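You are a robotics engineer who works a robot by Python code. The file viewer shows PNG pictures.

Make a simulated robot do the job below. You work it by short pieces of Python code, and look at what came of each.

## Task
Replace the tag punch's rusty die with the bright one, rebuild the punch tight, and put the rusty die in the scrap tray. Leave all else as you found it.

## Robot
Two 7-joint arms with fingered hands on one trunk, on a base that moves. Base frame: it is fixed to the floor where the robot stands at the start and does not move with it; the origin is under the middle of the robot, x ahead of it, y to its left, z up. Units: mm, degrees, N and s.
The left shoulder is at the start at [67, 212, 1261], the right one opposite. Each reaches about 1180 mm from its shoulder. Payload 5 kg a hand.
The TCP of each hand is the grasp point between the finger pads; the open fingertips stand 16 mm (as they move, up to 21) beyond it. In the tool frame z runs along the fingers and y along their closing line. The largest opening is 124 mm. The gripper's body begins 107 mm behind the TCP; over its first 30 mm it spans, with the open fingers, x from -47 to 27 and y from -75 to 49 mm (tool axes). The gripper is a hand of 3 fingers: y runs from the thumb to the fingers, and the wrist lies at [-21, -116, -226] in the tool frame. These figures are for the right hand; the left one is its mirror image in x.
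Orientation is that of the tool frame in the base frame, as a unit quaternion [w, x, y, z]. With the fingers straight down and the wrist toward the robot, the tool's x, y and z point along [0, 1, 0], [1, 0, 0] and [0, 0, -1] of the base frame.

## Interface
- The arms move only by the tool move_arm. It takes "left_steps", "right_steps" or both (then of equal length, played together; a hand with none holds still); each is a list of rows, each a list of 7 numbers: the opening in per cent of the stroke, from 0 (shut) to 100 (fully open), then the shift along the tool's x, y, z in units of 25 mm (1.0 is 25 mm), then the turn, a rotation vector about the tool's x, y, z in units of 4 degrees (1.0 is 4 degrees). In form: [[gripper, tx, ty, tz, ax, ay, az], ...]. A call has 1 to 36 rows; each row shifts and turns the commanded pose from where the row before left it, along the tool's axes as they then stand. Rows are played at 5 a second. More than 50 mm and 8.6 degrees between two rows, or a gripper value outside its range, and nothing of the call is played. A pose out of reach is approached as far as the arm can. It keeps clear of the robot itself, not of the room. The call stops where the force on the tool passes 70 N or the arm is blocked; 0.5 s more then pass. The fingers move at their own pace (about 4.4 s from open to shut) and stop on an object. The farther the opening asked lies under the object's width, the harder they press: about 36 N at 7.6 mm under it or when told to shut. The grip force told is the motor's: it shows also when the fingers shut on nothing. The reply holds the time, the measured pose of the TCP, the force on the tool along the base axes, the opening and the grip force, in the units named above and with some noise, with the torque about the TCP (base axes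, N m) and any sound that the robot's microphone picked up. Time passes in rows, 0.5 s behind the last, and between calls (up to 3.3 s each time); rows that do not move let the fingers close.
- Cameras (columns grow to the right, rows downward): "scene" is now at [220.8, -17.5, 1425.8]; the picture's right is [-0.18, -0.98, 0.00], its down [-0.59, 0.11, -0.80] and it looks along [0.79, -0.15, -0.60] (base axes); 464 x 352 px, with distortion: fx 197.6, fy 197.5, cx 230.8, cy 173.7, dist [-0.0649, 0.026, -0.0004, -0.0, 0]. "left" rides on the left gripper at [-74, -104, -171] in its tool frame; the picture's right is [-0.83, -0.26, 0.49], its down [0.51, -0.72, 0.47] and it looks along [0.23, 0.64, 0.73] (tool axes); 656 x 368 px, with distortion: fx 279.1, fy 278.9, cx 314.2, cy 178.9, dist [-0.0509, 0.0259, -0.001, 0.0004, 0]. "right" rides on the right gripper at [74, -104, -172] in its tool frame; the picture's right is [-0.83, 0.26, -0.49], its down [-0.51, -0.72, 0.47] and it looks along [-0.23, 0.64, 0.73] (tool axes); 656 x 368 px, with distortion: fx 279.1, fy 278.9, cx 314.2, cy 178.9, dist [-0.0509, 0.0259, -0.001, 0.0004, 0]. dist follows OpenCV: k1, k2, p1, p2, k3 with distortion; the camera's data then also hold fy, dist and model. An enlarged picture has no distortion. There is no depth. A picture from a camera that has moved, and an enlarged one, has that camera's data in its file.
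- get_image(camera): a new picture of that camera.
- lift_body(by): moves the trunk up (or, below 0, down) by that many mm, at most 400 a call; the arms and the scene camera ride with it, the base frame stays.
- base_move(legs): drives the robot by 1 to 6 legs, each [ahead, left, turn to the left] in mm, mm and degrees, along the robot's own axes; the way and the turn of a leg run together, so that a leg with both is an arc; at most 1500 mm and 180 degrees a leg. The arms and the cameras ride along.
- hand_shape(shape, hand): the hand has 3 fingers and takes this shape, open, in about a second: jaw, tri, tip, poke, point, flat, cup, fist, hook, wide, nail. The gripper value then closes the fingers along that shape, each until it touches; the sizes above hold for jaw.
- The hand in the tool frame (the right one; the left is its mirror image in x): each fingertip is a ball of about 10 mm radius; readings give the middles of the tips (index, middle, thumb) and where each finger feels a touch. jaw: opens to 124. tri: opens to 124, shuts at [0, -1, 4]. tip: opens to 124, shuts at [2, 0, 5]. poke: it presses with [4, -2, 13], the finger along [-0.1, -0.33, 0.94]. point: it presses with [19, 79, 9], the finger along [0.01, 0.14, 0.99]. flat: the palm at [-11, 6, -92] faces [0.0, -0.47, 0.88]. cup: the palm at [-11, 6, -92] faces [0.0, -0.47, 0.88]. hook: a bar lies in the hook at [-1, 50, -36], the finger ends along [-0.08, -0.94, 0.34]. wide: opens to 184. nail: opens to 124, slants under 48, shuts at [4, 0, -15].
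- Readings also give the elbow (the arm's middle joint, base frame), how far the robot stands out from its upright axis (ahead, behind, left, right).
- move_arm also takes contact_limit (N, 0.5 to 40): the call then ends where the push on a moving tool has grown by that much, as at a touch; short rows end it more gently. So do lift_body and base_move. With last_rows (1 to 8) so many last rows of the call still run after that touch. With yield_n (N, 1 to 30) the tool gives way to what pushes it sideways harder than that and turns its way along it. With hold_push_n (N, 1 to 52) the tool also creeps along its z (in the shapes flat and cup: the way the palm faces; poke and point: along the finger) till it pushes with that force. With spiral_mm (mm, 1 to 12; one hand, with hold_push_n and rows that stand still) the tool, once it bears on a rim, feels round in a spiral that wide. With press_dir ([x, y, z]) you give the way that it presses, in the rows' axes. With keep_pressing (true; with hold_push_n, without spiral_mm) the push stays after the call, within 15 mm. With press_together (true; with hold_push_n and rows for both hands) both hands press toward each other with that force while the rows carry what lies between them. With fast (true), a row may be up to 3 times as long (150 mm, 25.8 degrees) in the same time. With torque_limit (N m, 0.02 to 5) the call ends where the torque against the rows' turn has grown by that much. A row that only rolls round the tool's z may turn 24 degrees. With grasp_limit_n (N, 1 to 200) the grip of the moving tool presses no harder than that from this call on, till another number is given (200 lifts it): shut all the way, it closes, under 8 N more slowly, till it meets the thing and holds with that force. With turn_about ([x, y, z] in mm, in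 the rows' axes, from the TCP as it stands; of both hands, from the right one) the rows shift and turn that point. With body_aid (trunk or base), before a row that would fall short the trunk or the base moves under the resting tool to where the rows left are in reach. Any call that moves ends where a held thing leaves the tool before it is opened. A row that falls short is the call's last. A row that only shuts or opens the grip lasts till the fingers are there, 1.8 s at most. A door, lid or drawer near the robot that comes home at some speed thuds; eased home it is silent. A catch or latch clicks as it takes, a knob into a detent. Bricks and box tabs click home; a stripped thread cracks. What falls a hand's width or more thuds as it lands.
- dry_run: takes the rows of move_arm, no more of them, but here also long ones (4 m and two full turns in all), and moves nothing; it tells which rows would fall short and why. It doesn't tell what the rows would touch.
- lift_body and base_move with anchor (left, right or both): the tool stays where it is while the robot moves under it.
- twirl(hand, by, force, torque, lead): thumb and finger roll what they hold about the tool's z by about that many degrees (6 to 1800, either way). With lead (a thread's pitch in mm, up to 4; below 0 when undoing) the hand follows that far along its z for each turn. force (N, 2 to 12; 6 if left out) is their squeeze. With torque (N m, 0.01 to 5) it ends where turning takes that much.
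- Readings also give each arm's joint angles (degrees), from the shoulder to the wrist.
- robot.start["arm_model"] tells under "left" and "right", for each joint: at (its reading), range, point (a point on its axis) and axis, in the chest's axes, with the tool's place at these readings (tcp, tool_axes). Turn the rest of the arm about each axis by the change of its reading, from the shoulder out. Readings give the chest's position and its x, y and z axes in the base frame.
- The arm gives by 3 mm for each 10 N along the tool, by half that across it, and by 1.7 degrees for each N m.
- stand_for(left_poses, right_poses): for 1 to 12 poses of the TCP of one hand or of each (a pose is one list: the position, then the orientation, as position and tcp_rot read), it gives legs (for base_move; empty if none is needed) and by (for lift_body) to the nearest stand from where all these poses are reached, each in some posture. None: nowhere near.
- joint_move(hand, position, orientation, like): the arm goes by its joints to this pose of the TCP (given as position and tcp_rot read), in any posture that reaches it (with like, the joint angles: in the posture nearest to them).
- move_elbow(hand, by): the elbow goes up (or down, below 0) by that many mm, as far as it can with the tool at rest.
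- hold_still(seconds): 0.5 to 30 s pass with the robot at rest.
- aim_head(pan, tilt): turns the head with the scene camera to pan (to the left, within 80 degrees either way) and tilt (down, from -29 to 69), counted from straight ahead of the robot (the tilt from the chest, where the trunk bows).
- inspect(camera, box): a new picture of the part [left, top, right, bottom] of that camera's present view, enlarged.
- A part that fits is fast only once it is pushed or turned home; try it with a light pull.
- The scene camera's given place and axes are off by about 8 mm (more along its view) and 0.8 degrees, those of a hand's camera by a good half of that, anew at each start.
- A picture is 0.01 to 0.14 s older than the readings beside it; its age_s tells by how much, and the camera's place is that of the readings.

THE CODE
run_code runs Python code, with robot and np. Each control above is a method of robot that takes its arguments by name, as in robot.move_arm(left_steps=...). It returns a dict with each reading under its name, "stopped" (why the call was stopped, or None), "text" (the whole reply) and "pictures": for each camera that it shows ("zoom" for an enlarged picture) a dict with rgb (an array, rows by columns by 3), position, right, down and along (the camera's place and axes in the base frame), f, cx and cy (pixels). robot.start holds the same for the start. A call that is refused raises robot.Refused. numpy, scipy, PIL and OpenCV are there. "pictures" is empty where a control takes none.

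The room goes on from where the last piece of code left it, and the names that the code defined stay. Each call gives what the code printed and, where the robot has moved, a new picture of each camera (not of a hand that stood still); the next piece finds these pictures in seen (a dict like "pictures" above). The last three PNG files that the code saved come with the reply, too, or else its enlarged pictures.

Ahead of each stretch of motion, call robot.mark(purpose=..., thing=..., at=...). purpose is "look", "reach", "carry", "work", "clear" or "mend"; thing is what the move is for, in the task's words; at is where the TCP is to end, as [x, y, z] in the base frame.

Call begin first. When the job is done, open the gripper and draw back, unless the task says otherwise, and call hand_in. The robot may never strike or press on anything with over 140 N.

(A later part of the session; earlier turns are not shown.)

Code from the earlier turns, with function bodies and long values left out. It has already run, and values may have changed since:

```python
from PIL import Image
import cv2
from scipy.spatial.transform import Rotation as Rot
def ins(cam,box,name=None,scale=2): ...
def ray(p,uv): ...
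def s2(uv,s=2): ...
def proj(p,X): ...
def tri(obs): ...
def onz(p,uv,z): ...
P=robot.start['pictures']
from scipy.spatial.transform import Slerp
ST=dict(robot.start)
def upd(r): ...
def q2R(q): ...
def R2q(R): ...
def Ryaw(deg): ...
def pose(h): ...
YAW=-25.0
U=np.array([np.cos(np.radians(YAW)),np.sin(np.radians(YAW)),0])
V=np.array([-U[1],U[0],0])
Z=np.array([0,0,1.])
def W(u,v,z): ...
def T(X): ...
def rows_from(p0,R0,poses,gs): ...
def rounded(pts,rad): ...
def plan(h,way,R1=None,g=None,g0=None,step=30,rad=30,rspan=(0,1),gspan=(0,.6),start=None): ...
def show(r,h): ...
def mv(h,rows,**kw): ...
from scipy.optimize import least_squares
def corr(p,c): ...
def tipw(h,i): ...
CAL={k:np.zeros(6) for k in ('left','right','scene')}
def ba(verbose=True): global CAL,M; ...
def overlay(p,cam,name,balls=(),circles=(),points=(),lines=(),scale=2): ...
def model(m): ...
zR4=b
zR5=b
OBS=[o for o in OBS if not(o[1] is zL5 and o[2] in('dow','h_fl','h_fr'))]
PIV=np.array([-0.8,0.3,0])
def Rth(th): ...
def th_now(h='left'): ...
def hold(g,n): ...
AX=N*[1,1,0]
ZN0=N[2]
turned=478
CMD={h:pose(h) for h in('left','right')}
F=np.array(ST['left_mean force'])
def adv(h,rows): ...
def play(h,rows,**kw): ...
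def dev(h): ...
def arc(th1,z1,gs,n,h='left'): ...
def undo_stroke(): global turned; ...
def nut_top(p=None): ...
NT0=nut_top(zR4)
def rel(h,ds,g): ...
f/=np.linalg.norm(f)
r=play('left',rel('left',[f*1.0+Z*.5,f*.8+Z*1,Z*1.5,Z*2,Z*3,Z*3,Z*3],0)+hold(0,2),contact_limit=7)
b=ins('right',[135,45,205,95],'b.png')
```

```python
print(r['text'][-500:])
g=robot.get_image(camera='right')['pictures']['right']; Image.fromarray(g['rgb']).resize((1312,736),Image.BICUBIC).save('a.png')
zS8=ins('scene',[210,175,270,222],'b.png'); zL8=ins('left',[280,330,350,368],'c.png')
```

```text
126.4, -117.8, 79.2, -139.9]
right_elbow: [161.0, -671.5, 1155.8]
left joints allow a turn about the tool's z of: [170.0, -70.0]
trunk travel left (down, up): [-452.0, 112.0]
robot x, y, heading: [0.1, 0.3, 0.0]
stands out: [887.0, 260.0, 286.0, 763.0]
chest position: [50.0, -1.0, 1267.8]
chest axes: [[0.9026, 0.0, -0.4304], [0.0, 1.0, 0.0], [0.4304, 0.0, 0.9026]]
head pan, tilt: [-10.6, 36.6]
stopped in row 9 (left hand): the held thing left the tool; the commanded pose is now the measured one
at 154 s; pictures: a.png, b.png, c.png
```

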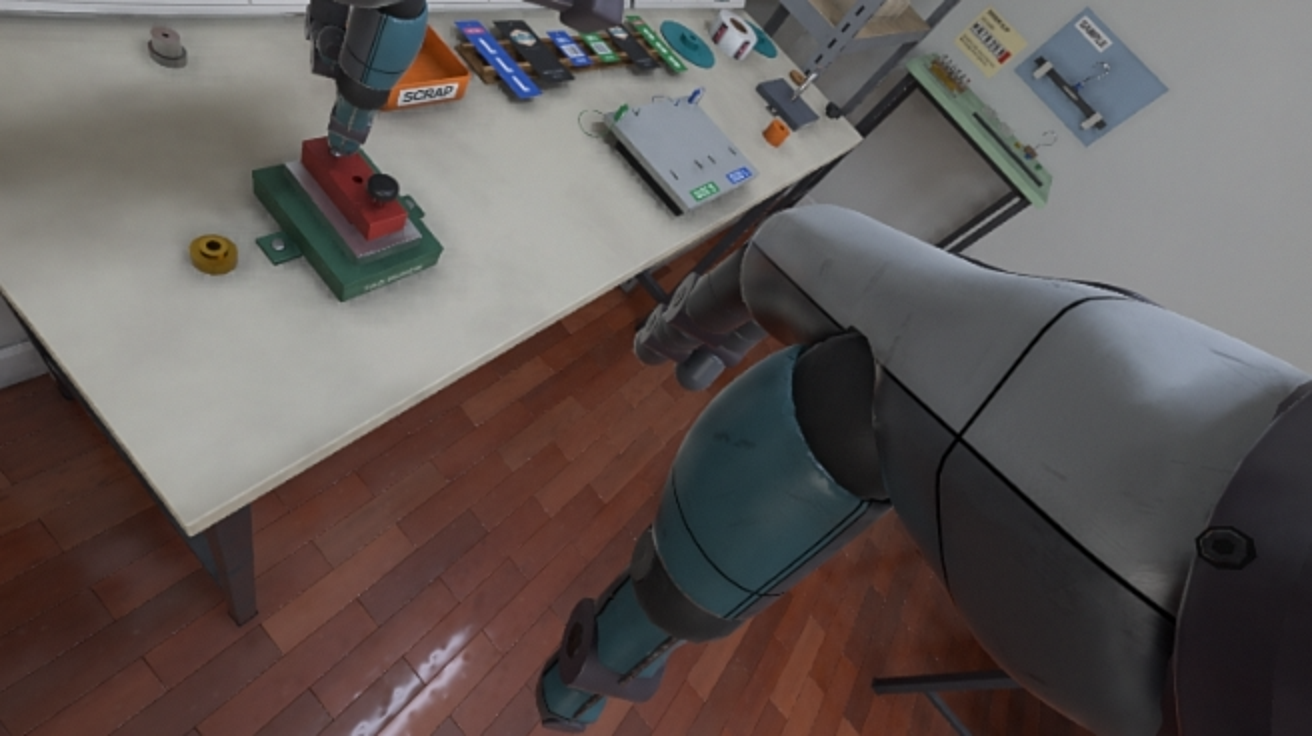

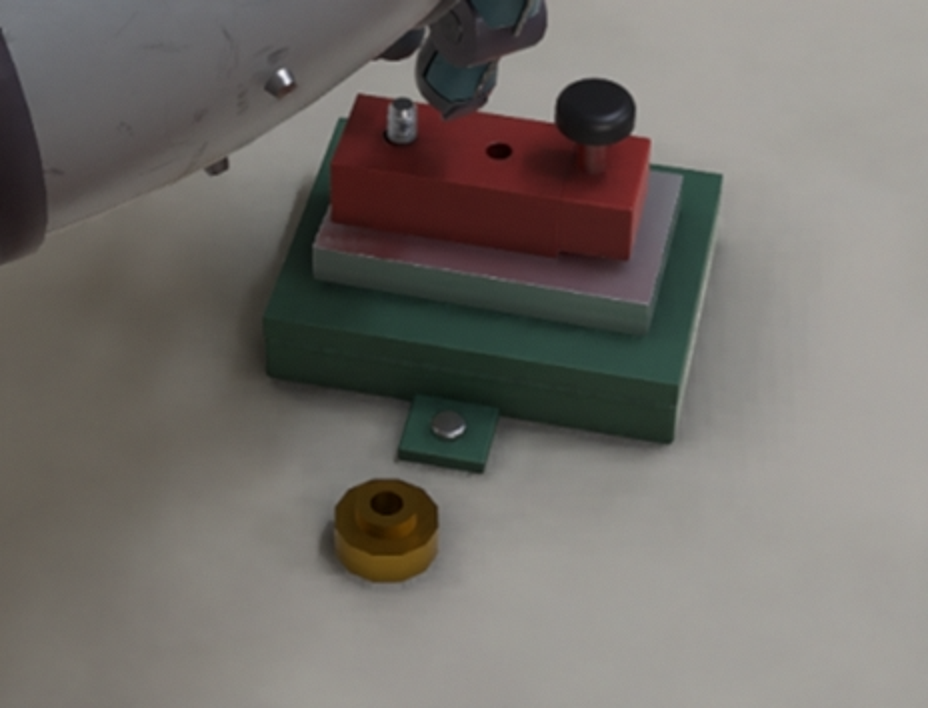

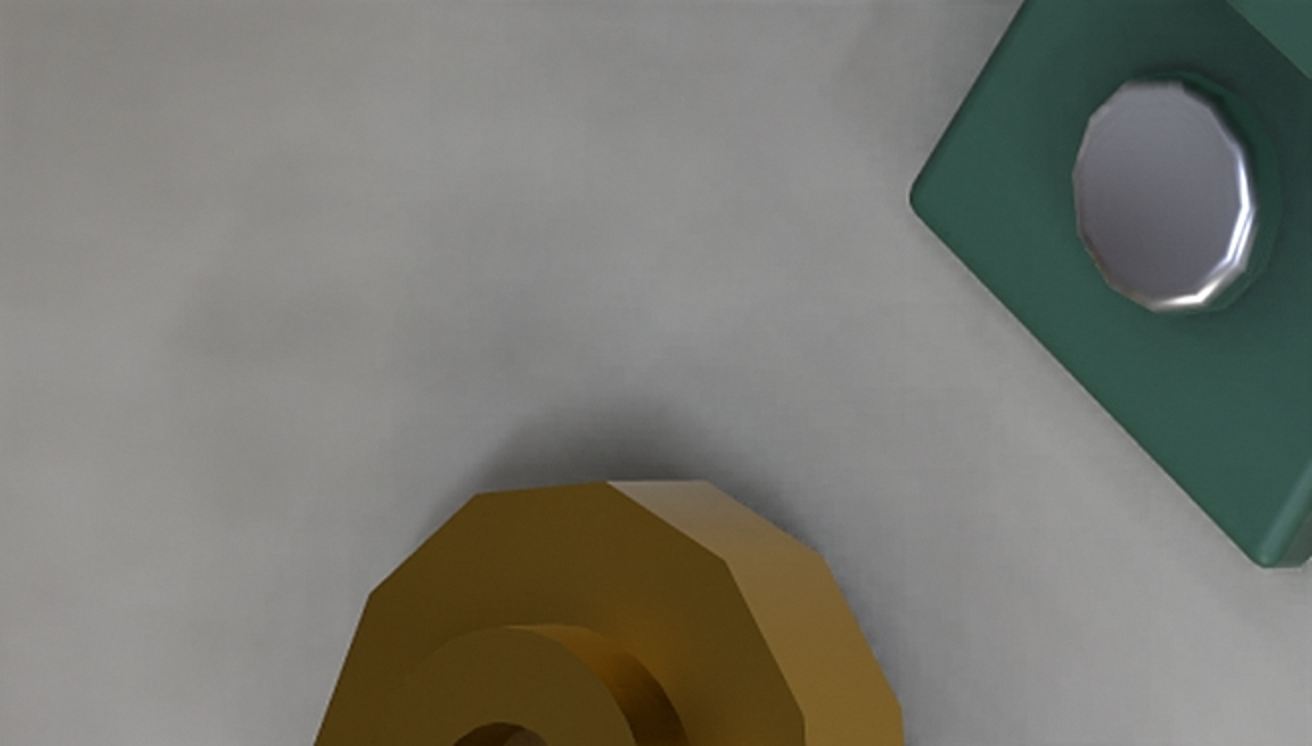

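```python
def go(h,way,R1=None,g=None,start='meas',kw={},**k):
    if start=='meas': CMD[h]=pose(h)
    r=play(h,plan(h,way,R1,g=g,start=CMD[h],**k),**kw); show(r,h); return r
R0=Ryaw(YAW)
robot.mark(purpose='reach',thing='red head of the tag punch',at=list(W(3.2,5,903)))
r=go('left',[W(4,22,956),W(3.2,5,956)],R0,g=40,step=15,rad=15)
r=upd(robot.hand_shape(shape='jaw',hand='left')); show(r,'left')
zL9=ins('left',[230,170,470,368],'a.png'); zR9=ins('right',[85,60,230,155],'b.png')
```

```text
stopped: None | t 157.4
 pos [ 817.7 -182.5  955.8] uvz [  3.2    4.25 955.8 ] rot [-0.22  0.13  0.07] F(uvz) [-0.04  0.09 -0.1 ] M [0.01, 0.0, 0.02] open 45.8 grip 0.0
 tips [[0.9, 34.8, 4.9], [12.5, -5.5, -57.2], [-0.1, -35.2, 4.4]] joints [96.9, 11.9, -73.2, 83.7, 44.8, -72.5, 43.9]
   left joints allow a turn about the tool's z of : [110.0, -120.0]
stopped: None | t 158.3
 pos [ 817.8 -182.5  955.8] uvz [  3.29   4.29 955.8 ] rot [-0.22  0.13  0.07] F(uvz) [ 0.08 -0.4  -0.6 ] M [0.01, -0.01, -0.03] open 114.0 grip 0.0
 tips [[-7.4, 72.5, 3.7], [16.0, 66.2, 5.5], [-0.2, -70.5, 2.0]] joints [96.9, 11.9, -73.2, 83.7, 44.9, -72.5, 43.9]
at 159 s; pictures: scene, left, a.png, b.png
```

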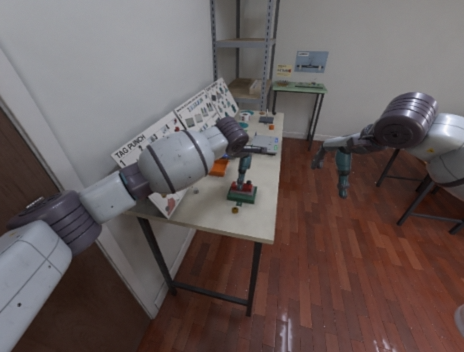

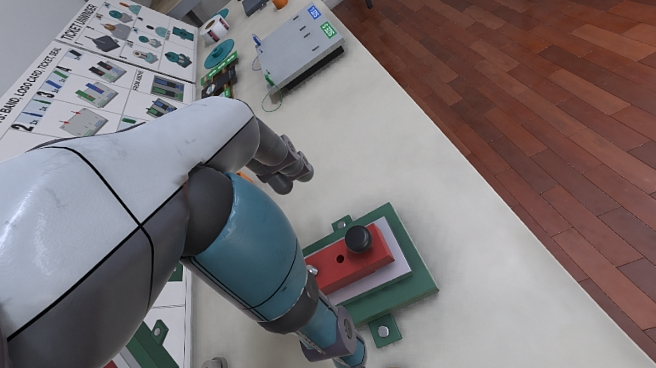

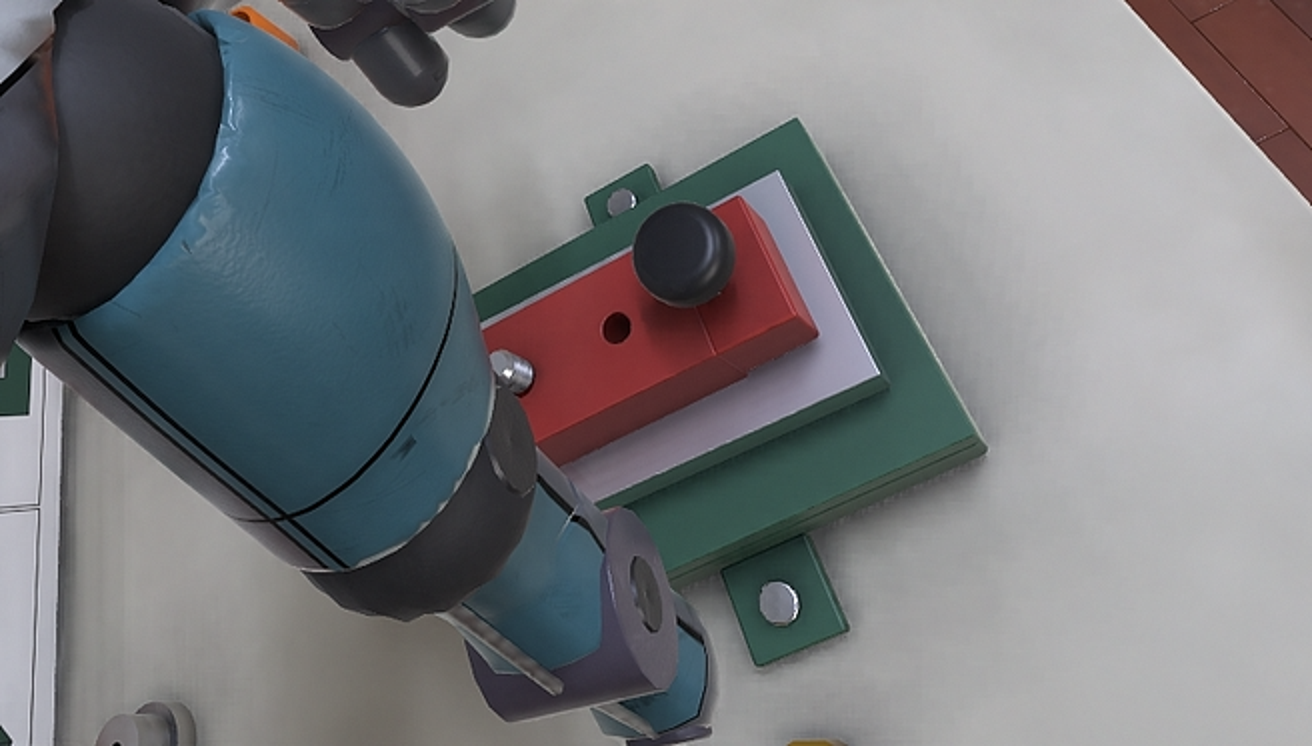

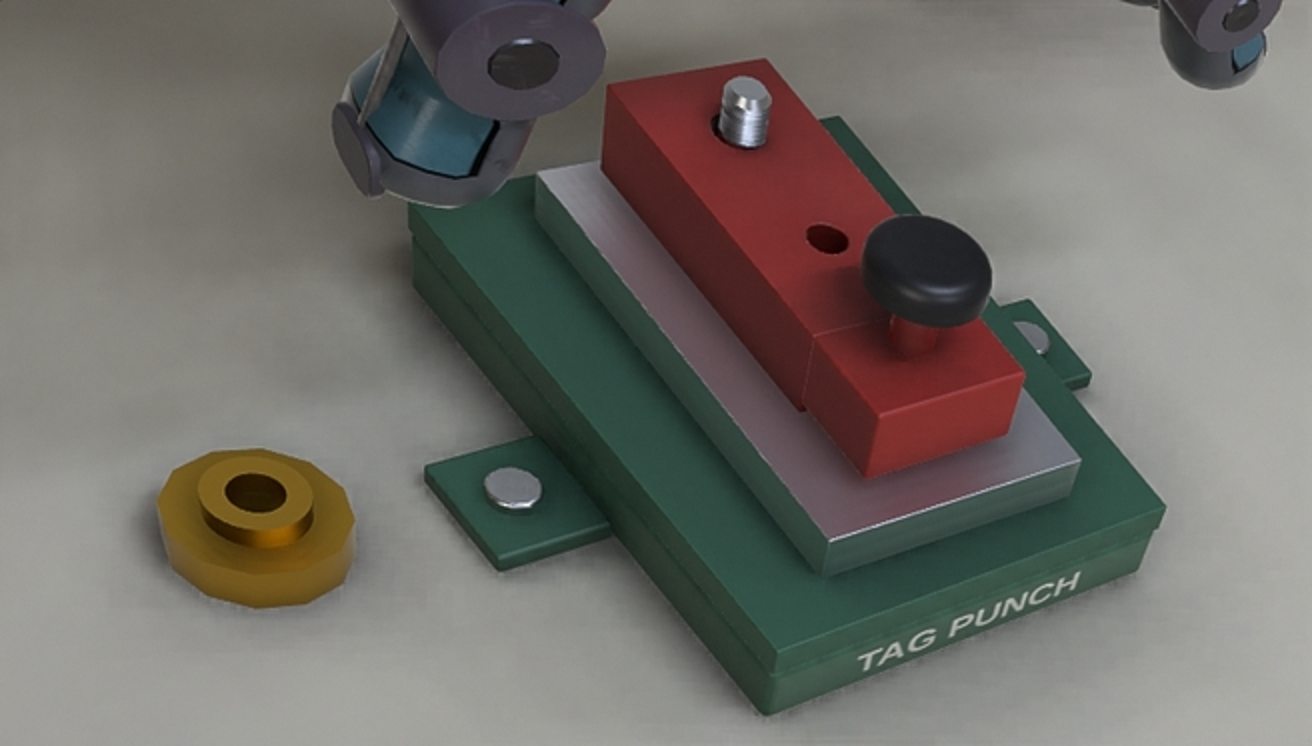

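```python
for k,uv in dict(b_fr=(795,118),b_nr=(976,434)).items(): OBS.append(('left',zL9,k,s2(uv),1.))
ba()
qL=corr(zL9,CAL['left']);qR=corr(zR9,CAL['right'])
print('head',[T(onz(qL,s2(uv),M['zh'])) for uv in [(740,195),(799,313),(616,327)]],[T(onz(qR,s2(uv),M['zh'])) for uv in [(609,86),(766,58),(878,416),(1024,374),(827,238)]])
print('base',[T(onz(qL,s2(uv),M['zb'])) for uv in [(795,118),(976,434)]],[T(onz(qR,s2(uv),M['zb'])) for uv in [(777,655),(1165,507),(837,116)]])
r=go('left',[W(2.6,5,903)],Rth(0),g=36,step=7,kw=dict(contact_limit=8))
if not r['stopped']:
    r=play('left',hold(0,4),grasp_limit_n=16); show(r,'left')
a=ins('left',[260,150,450,320],'a.png'); b=ins('right',[120,40,230,135],'b.png')
```

```text
{'cu': (3.3, 0.2), 'cv': (4.3, 0.2), 'yaw': (0.1, 0.1), 'zt': (849.7, 1.2), 'zb': (872.2, 1.1), 'zp': (884.4, 1.1), 'zh': (906.5, 1.1), 'zn': (921.7, 1.1), 'bw': (44.7, 0.1), 'bl': (57.2, 0.2), 'pw': (27.8, 0.1), 'p1': (46.4, 0.2), 'p2': (-47.4, 0.2), 'hw': (15.5, 0.1), 'h1': (44.2, 0.2), 'h2': (-39.3, 0.2), 'vn': (28.4, 0.2), 'vd': (0.4, 0.3), 'du': (-25.1, 0.5), 'dv': (205.6, 0.4), 'dz': (868.7, 1.4)}
{'left': array([-3.35, -1.81,  5.17, -0.07,  0.09, -0.08]), 'right': array([ 2.4 , -1.83, -2.71,  0.33, -0.05,  0.3 ]), 'scene': array([  0.24,   3.26, -13.47,   0.2 ,   0.27,   0.65])}
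rms 0.7945707597752946
[('left', 'b_nl', [-0.1, 1.8]), ('left', 'tip', [-0.3, -0.7]), ('right', 'tip', [-0.4, 0.7]), ('right', 'tip', [-1.3, -1.5]), ('left', 'b_nr', [-0.3, -2.3]), ('left', 'b_nl', [-1.1, -4.1]), ('left', 'p_nr', [-0.3, -2.7]), ('left', 'p_nl', [-1.0, -2.9])]
head [array([ 17.48, -34.43, 906.49]), array([-13.79, -34.77, 906.49]), array([  2.55,   5.55, 906.49])] [array([-13.94,  48.19, 906.49]), array([ 17.52,  48.47, 906.49]), array([-14.49, -34.66, 906.49]), array([ 16.58, -35.14, 906.49]), array([  1.7 ,   5.04, 906.49])]
base [array([ 48.  , -52.35, 872.22]), array([-41.95, -53.08, 872.22])] [array([-42.91, -54.04, 872.22]), array([ 46.64, -53.43, 872.22]), array([ 46.25,  61.16, 872.22])]
stopped: None | t 163.0
 pos [ 817.1 -180.7  903.5] uvz [  1.9    5.63 903.5 ] rot [ 0.32 -0.07  0.16] F(uvz) [ 0.66 -0.47  0.5 ] M [0.03, 0.01, -0.01] open 44.5 grip 0.0
 tips [[-7.8, 30.9, 5.1], [14.4, 31.9, 4.5], [0.6, -33.3, 3.7]] joints [93.8, 11.8, -74.8, 81.9, 42.7, -69.1, 43.9]
   left joints allow a turn about the tool's z of : [110.0, -120.0]
stopped: None | t 165.0
 pos [ 817.4 -180.1  903.1] uvz [  1.92   6.3  903.1 ] rot [ 0.32 -0.07  0.16] F(uvz) [ 4.1   0.92 -0.1 ] M [-0.03, 0.0, 0.01] open 27.3 grip 16.0
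 tips [[-9.0, 22.3, 4.6], [15.5, 24.3, 4.6], [0.1, -24.3, 3.0]] joints [93.8, 11.8, -74.8, 81.8, 42.7, -69.1, 43.9]
   left_mean force : [1.52, -0.65, 0.0]
   left_touch : [[-8.9, 15.9, 4.8], [15.5, 16.3, 5.3], [-0.2, -16.4, 3.0]]
   right_mean force : [0.3, 0.05, -0.21]
   left joints allow a turn about the tool's z of : [110.0, -120.0]
at 165 s; pictures: scene, left, a.png, b.png
```

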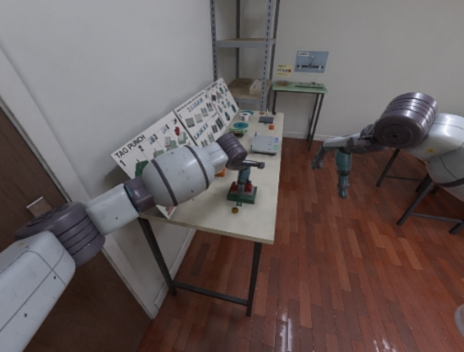

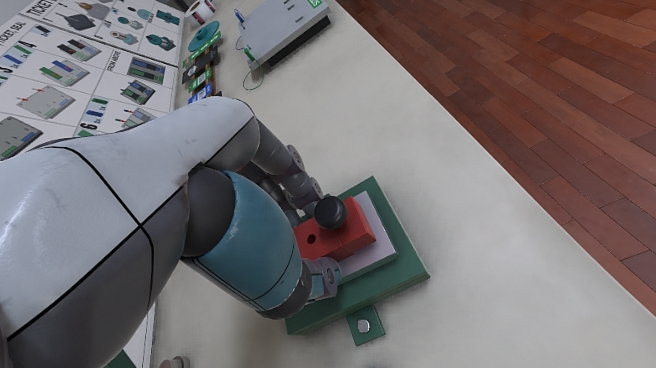

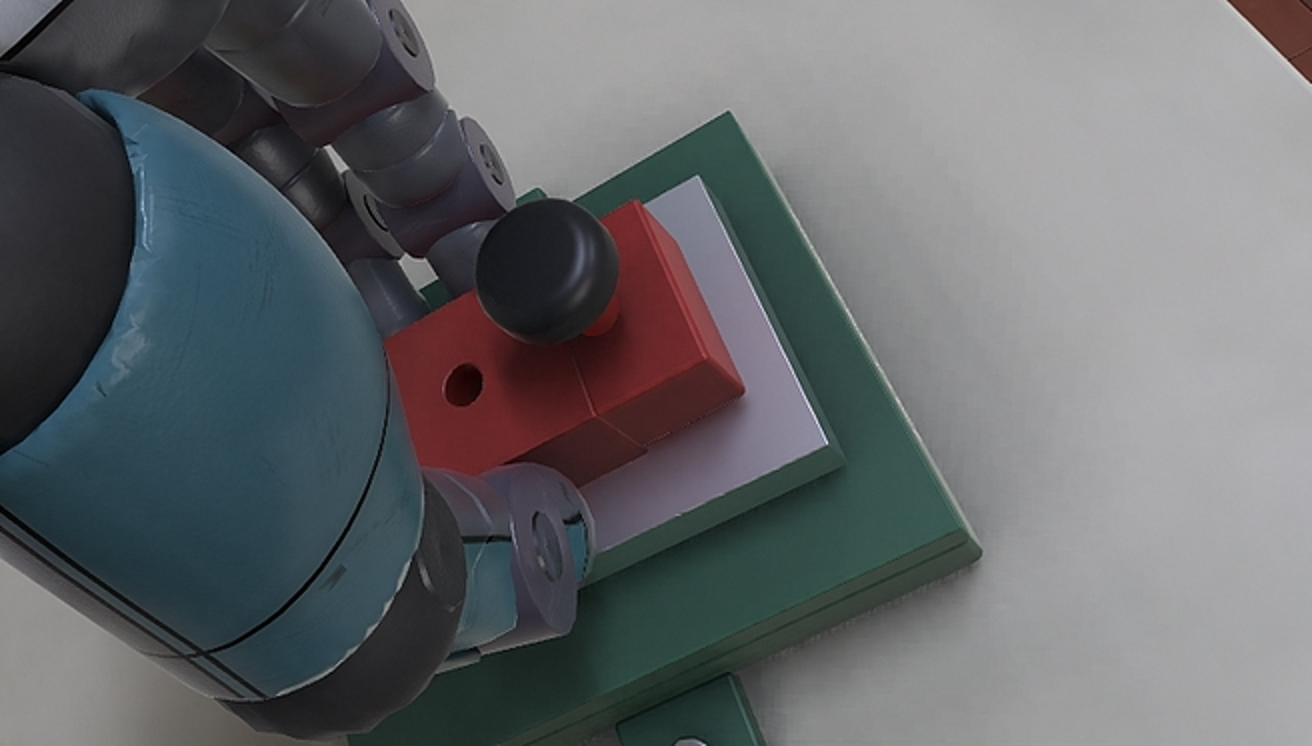

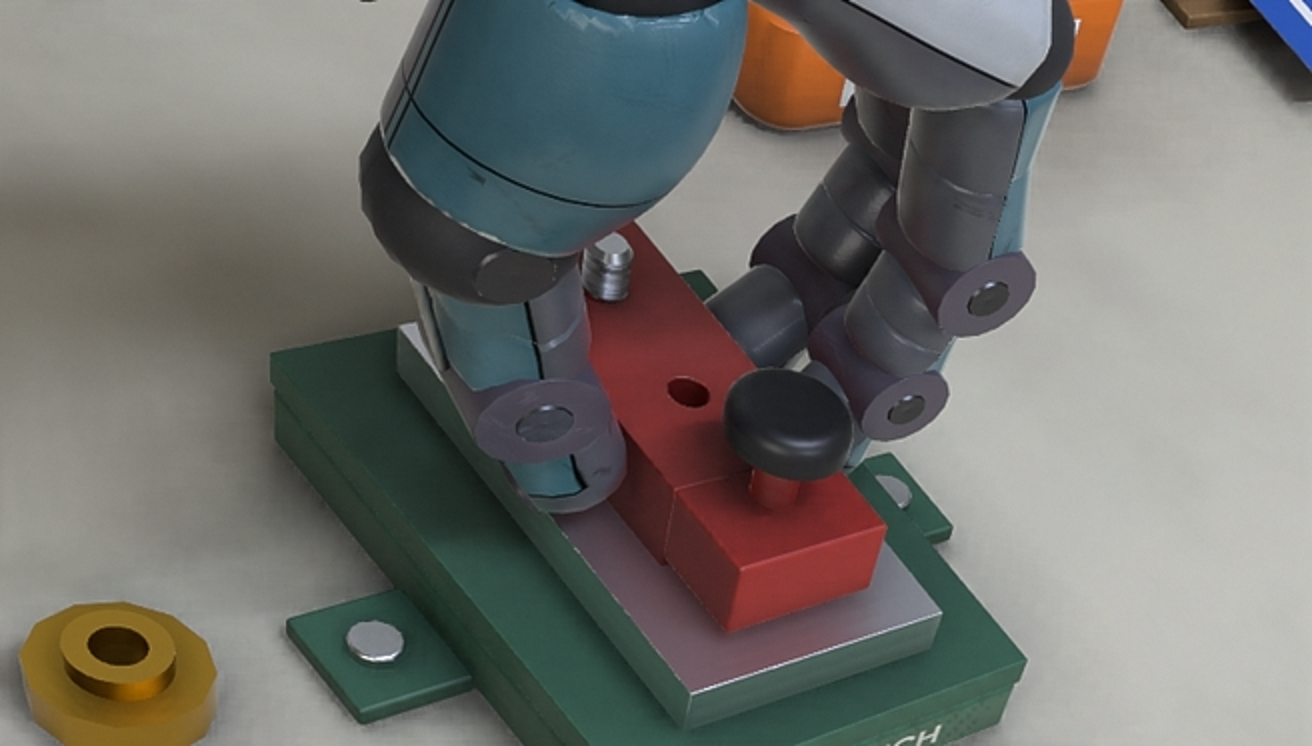

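```python
zLh0=a; HEAD_GRIP=pose('left')
robot.mark(purpose='carry',thing='red head of the tag punch',at=list(W(-120,105,869)))
r=play('left',rel('left',[U*.8+Z*1,Z*2,Z*3]+[Z*4]*3+[Z*5]*5+[Z*3],0),contact_limit=14); show(r,'left')
a=ins('left',[260,150,450,320],'a.png'); b=ins('right',[120,20,230,135],'b.png')
```

```text
stopped: None | t 167.8
 pos [ 817.6 -180.1  948.8] uvz [  2.1    6.38 948.8 ] rot [ 0.41 -0.01  0.16] F(uvz) [ 0.31 -0.19 -3.5 ] M [0.02, 0.02, 0.0] open 27.7 grip 16.7
 tips [[-9.0, 22.3, 4.6], [15.5, 24.3, 4.6], [0.1, -24.3, 3.0]] joints [96.5, 11.8, -73.4, 83.1, 45.1, -72.2, 43.6]
   left_touch : [[-8.3, 15.8, 4.4], [16.0, 15.7, 4.9], [-0.6, -15.5, 3.7]]
   left joints allow a turn about the tool's z of : [110.0, -120.0]
at 168 s; pictures: scene, left, a.png, b.png
```

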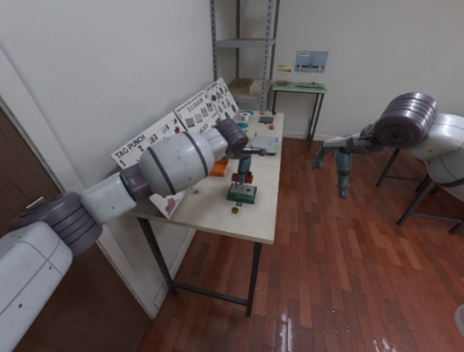

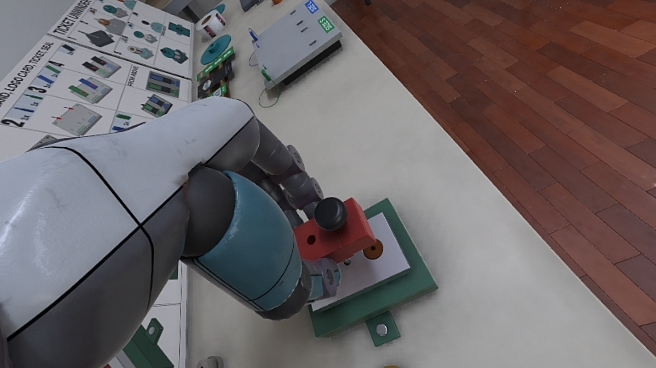

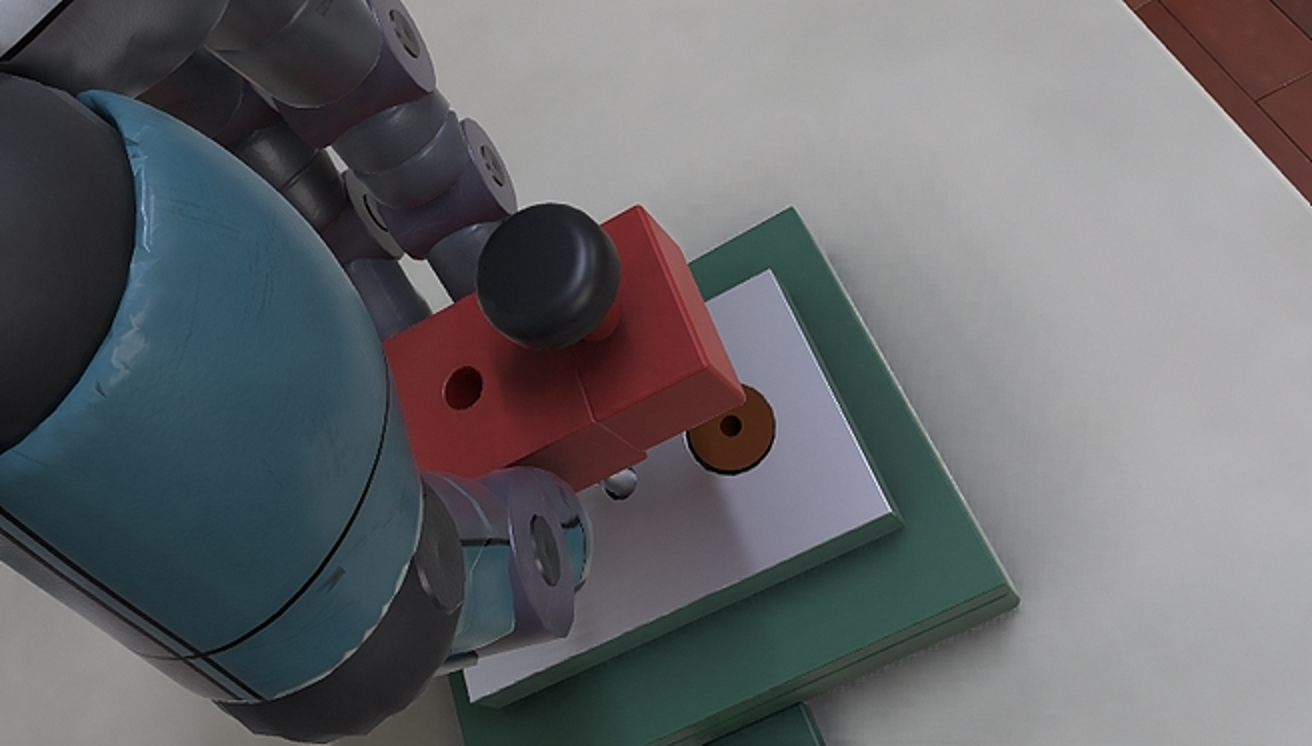

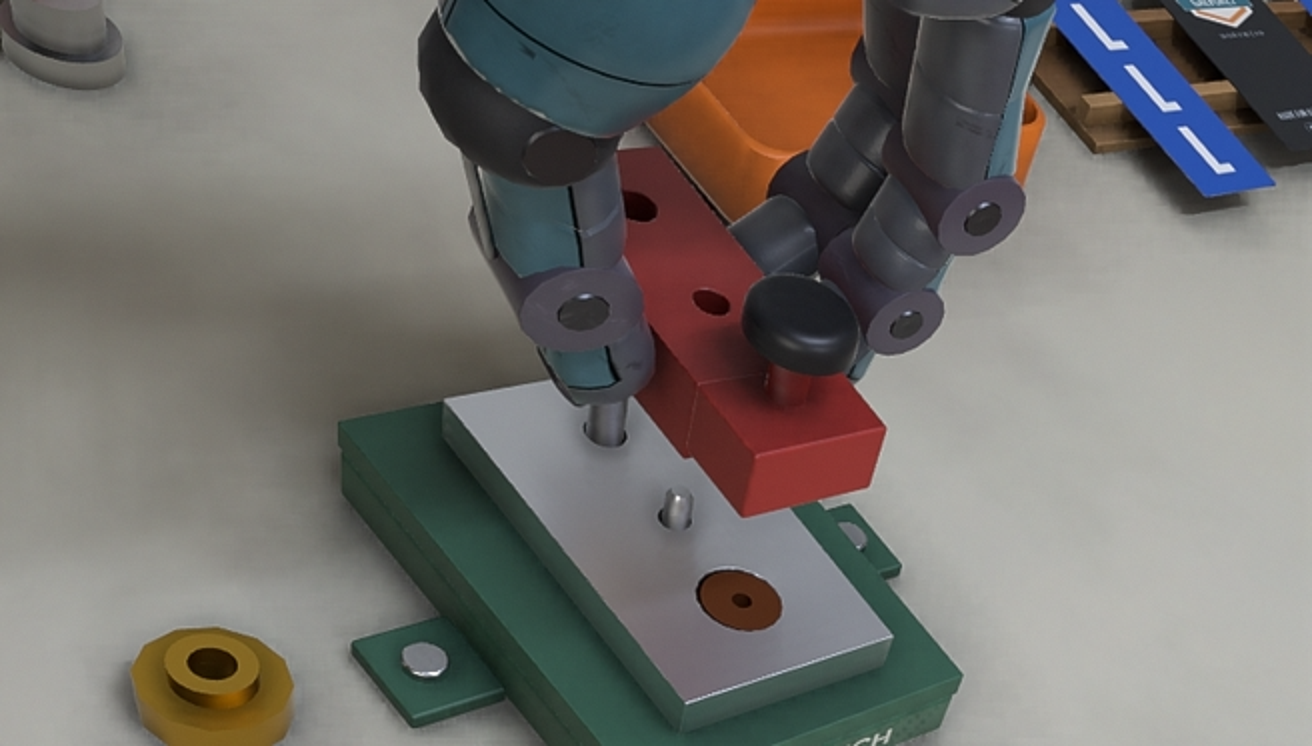

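```python
zLh1=a; zRh1=b
qS=corr(P['scene'],CAL['scene'])
for uv in [(155,318),(170,285),(192,240),(140,345)]: print(T(onz(qS,uv,0)))
print('elbow',T(ST['left_elbow']),'start elbow',T(robot.start['left_elbow']), ST['stands out'])
q=corr(zLh1,CAL['left']); print('die',T(onz(q,s2((731,426)),M['zp'])), T(onz(corr(zRh1,CAL['right']),s2((741,600)),M['zp'])))
AM=robot.start['arm_model']
def fk(h,q,st=None):
    st=st or ST; m=AM[h]; pts=np.array(m['point'],float); ax=np.array(m['axis'],float); tcp=np.array(m['tcp'],float); A=np.array(m['tool_axes'],float).T
    for i in range(7):
        R=Rot.from_rotvec(ax[i]/np.linalg.norm(ax[i])*np.radians(q[i]-m['at'][i])).as_matrix(); o=pts[i].copy()
        pts[i+1:]=(pts[i+1:]-o)@R.T+o; ax[i+1:]=ax[i+1:]@R.T; tcp=R@(tcp-o)+o; A=R@A
    C=np.array(st['chest axes']).T; c=np.array(st['chest position'])
    return C@tcp+c, Rot.from_matrix(C@A), pts@C.T+c
def ik(h,p,R,q0,w=0.02):
    rg=np.array(AM[h]['range']); q0=np.clip(np.array(q0,float),rg[:,0]+1.1,rg[:,1]-1.1)
    def res(q):
        a,b,_=fk(h,q); return np.r_[a-p,np.degrees((b.inv()*R).as_rotvec())*5,(q-q0)*w]
    s=least_squares(res,q0,bounds=(rg[:,0]+1,rg[:,1]-1)); return s.x,np.linalg.norm(s.fun[:6])
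print(fk('left',ST['left_joint angles'])[0],pose('left')[0])
for t in [W(-120,105,869),W(-25,205,868),W(158,152,875),W(20,118,866)]:
    q,e=ik('left',t,Rth(0),ST['left_joint angles']); print(q,e,'elbow',T(fk('left',q)[2][3]))
```

```text
[-322.68  468.22    0.  ]
[-115.34  471.18    0.  ]
[269.98 463.9    0.  ]
[-462.8   481.31    0.  ]
elbow [-459.33  292.92 1113.7 ] start elbow [-569.32  354.18 1015.4 ] [895.0, 260.0, 361.0, 763.0]
die [  2.74 -20.69 884.41] [  2.17 -21.47 884.41]
[ 817.93 -181.05  948.34] [ 817.6 -180.1  948.8]
[ 87.83  30.37 -74.55 102.2   41.06 -68.49  46.29] 0.003075129341663621 elbow [-583.34  399.77 1066.97]
[ 91.12  27.1  -72.02  81.57  50.26 -59.68  29.89] 0.003058705044096901 elbow [-553.85  386.55 1086.2 ]
[ 99.23  -3.66 -66.28  29.24  56.72 -50.46   6.72] 0.032588022257052845 elbow [-399.19  181.82 1138.96]
[ 92.39  17.38 -73.63  75.55  46.68 -61.    34.11] 0.002290560342231154 elbow [-496.86  327.54 1084.36]
at 168 s; pictures: none, as the robot has not moved
```

```python
HS=W(128,8,868.4)
robot.mark(purpose='carry',thing='red head of the tag punch',at=list(HS))
r=go('left',[W(128,8,955),HS+9*Z],Rth(0),g=0,step=18,rad=45)
if not r['stopped']:
    r=play('left',rel('left',[-Z*2]*2+[-Z*1.2]*8,0),contact_limit=3.5); show(r,'left')
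a=ins('left',[260,150,450,320],'a.png'); b=ins('right',[180,30,300,120],'b.png')
```

```text
stopped: None | t 171.5
 pos [ 933.8 -232.5  879.3] uvz [129.56   8.   879.3 ] rot [-0.04 -0.16 -0.09] F(uvz) [-0.03 -1.12 -3.2 ] M [0.01, 0.02, -0.02] open 26.7 grip 15.8
 tips [[-9.0, 22.3, 4.6], [16.0, 23.4, 4.6], [0.1, -24.3, 3.0]] joints [102.2, -2.8, -85.5, 47.7, 57.6, -52.2, 33.0]
   left_touch : [[-8.9, 15.4, 5.6], [15.9, 15.9, 4.8], [-0.1, -15.9, 3.0]]
   left joints allow a turn about the tool's z of : [40.0, -60.0]
stopped: stopped in row 10 (left hand): the force on the tool changed by as much as was asked; the commanded pose now lies on the row's line, as far along as the tool got | t 174.2
 pos [ 933.2 -232.6  865.7] uvz [129.05   7.66 865.7 ] rot [ 0.06 -0.1  -0.09] F(uvz) [-0.32 -0.26 -2.  ] M [0.01, 0.02, -0.04] open 28.0 grip 15.9
 tips [[-7.5, 21.8, 4.9], [15.3, 22.8, 5.0], [0.6, -23.9, 2.8]] joints [101.4, -3.2, -85.4, 46.7, 57.2, -51.5, 32.6]
   left_touch : [[-8.5, 14.8, 5.1], [14.8, 15.7, 5.2], [0.9, -17.0, 2.9]]
   left joints allow a turn about the tool's z of : [40.0, -60.0]
   stopped in row 10 (left hand) : the force on the tool changed by as much as was asked; the commanded pose now lies on the row's line, as far along as the tool got
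at 174 s; pictures: scene, left, a.png, b.png
```

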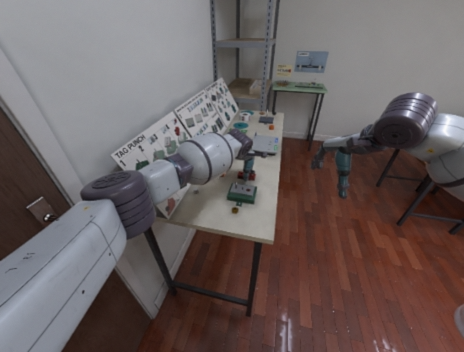

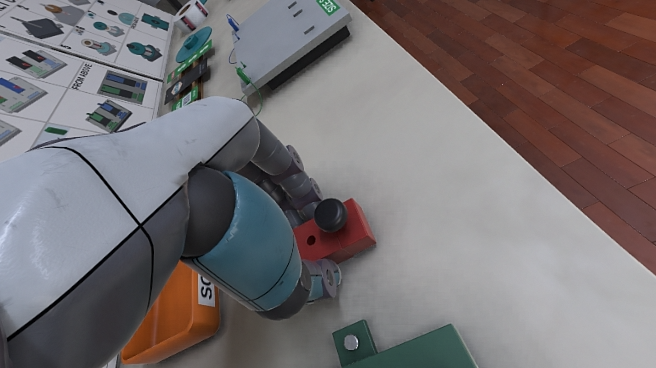

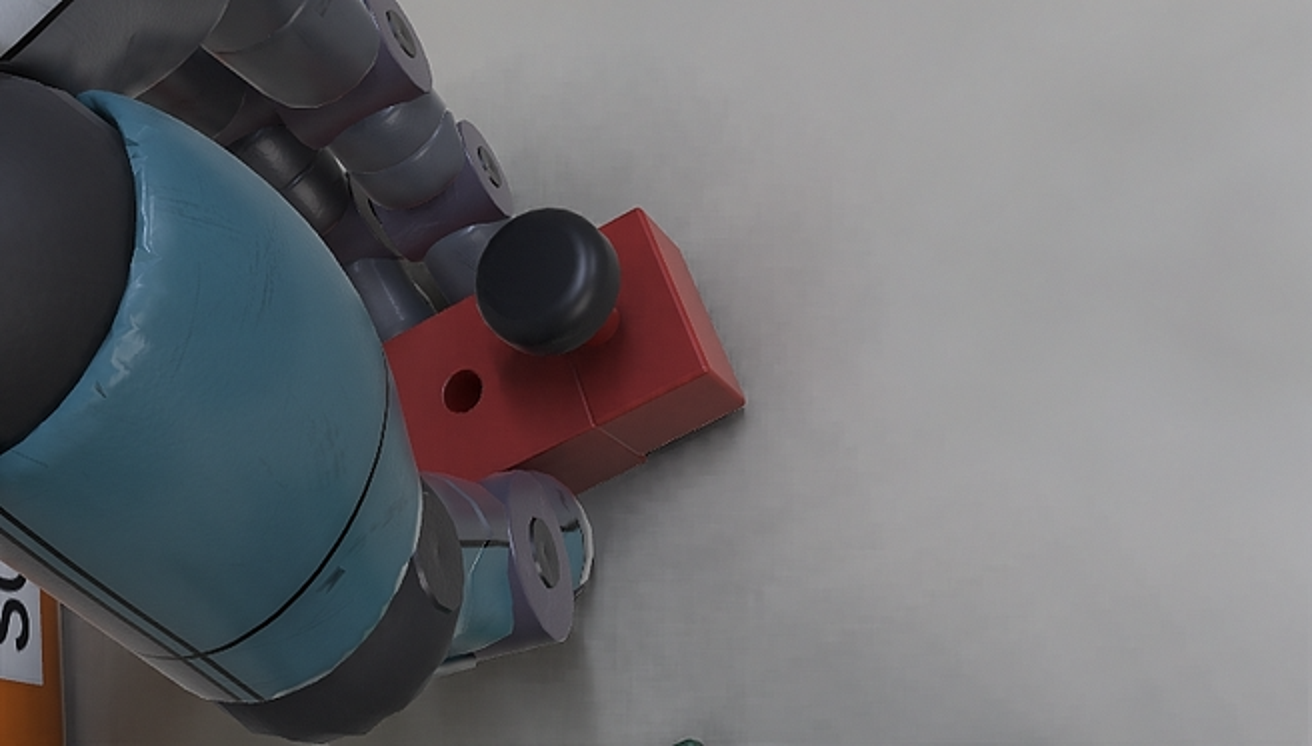

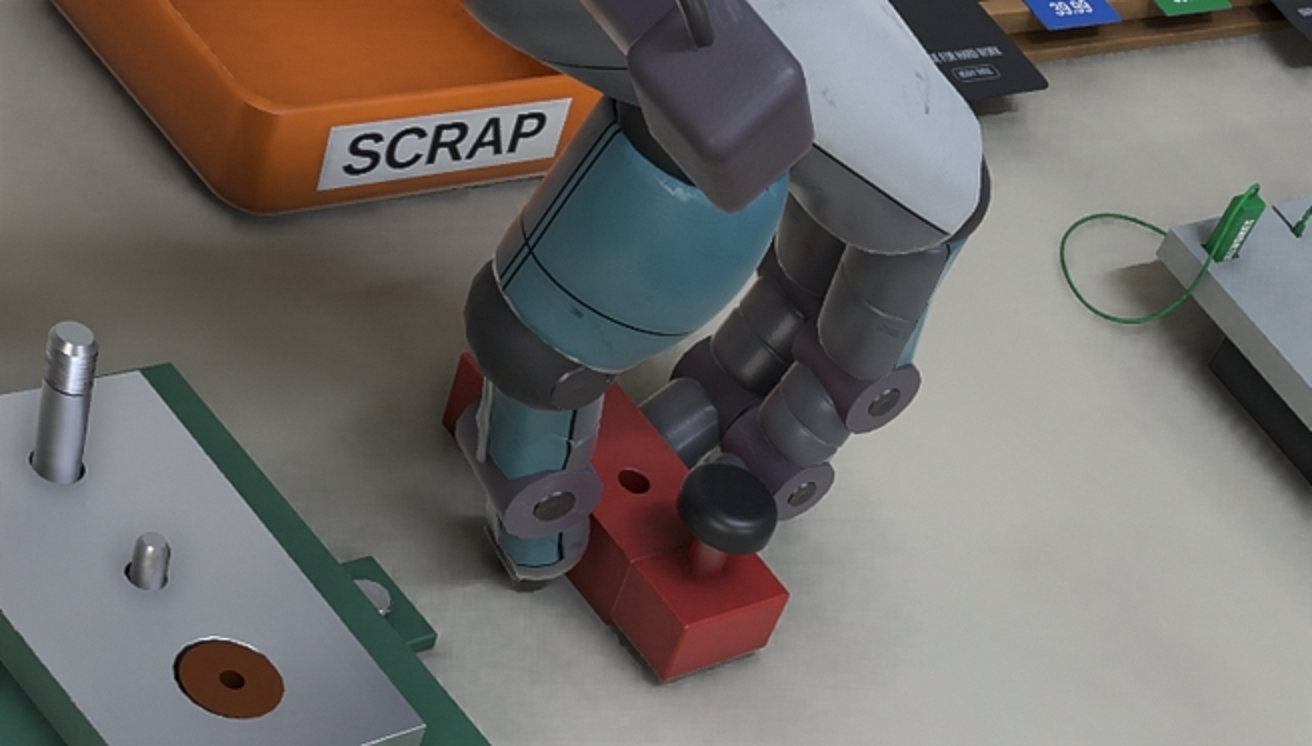

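```python
HEAD_SET=pose('left'); zLh2=a
zL10=ins('left',[320,300,490,368],'c.png')
robot.mark(purpose='clear',thing='red head of the tag punch',at=list(W(128,8,935)))
r=play('left',hold(38,1)); show(r,'left')
zLh3=ins('left',[260,150,450,320])
robot.mark(purpose='reach',thing='die plate of the tag punch',at=list(W(2.6,3,887)))
r=go('left',[W(129,8,945),W(2.8,3,945),W(2.8,3,900)],Rth(0),g=58,g0=38,gspan=(.15,.5),step=20,rad=[25,35])
a=ins('left',[260,150,450,340],'a.png'); b=ins('right',[120,50,230,150],'b.png')
```

```text
stopped: None | t 175.7
 pos [ 933.2 -232.6  865.6] uvz [129.05   7.66 865.6 ] rot [-0.04 -0.16 -0.09] F(uvz) [-0.2  0.9  0.3] M [0.0, 0.02, 0.01] open 46.5 grip 0.1
 tips [[-8.8, 33.1, 4.9], [14.5, 32.8, 4.6], [-0.2, -35.1, 2.6]] joints [101.4, -3.2, -85.4, 46.8, 57.1, -51.4, 32.7]
   left_mean force : [0.22, -0.05, -0.3]
   right_mean force : [0.06, 0.16, 0.16]
   left joints allow a turn about the tool's z of : [40.0, -60.0]
stopped: None | t 179.7
 pos [ 816.8 -184.7  901.8] uvz [  3.32   1.88 901.8 ] rot [-0.16  0.04 -0.09] F(uvz) [0.73 0.34 0.8 ] M [0.0, -0.03, -0.04] open 69.2 grip 0.1
 tips [[-9.5, 45.4, 5.0], [15.1, 46.4, 5.7], [0.8, -46.5, 3.7]] joints [101.9, 12.8, -87.1, 81.8, 48.8, -62.5, 51.5]
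   left joints allow a turn about the tool's z of : [110.0, -120.0]
at 180 s; pictures: scene, left, c.png, a.png, b.png
```

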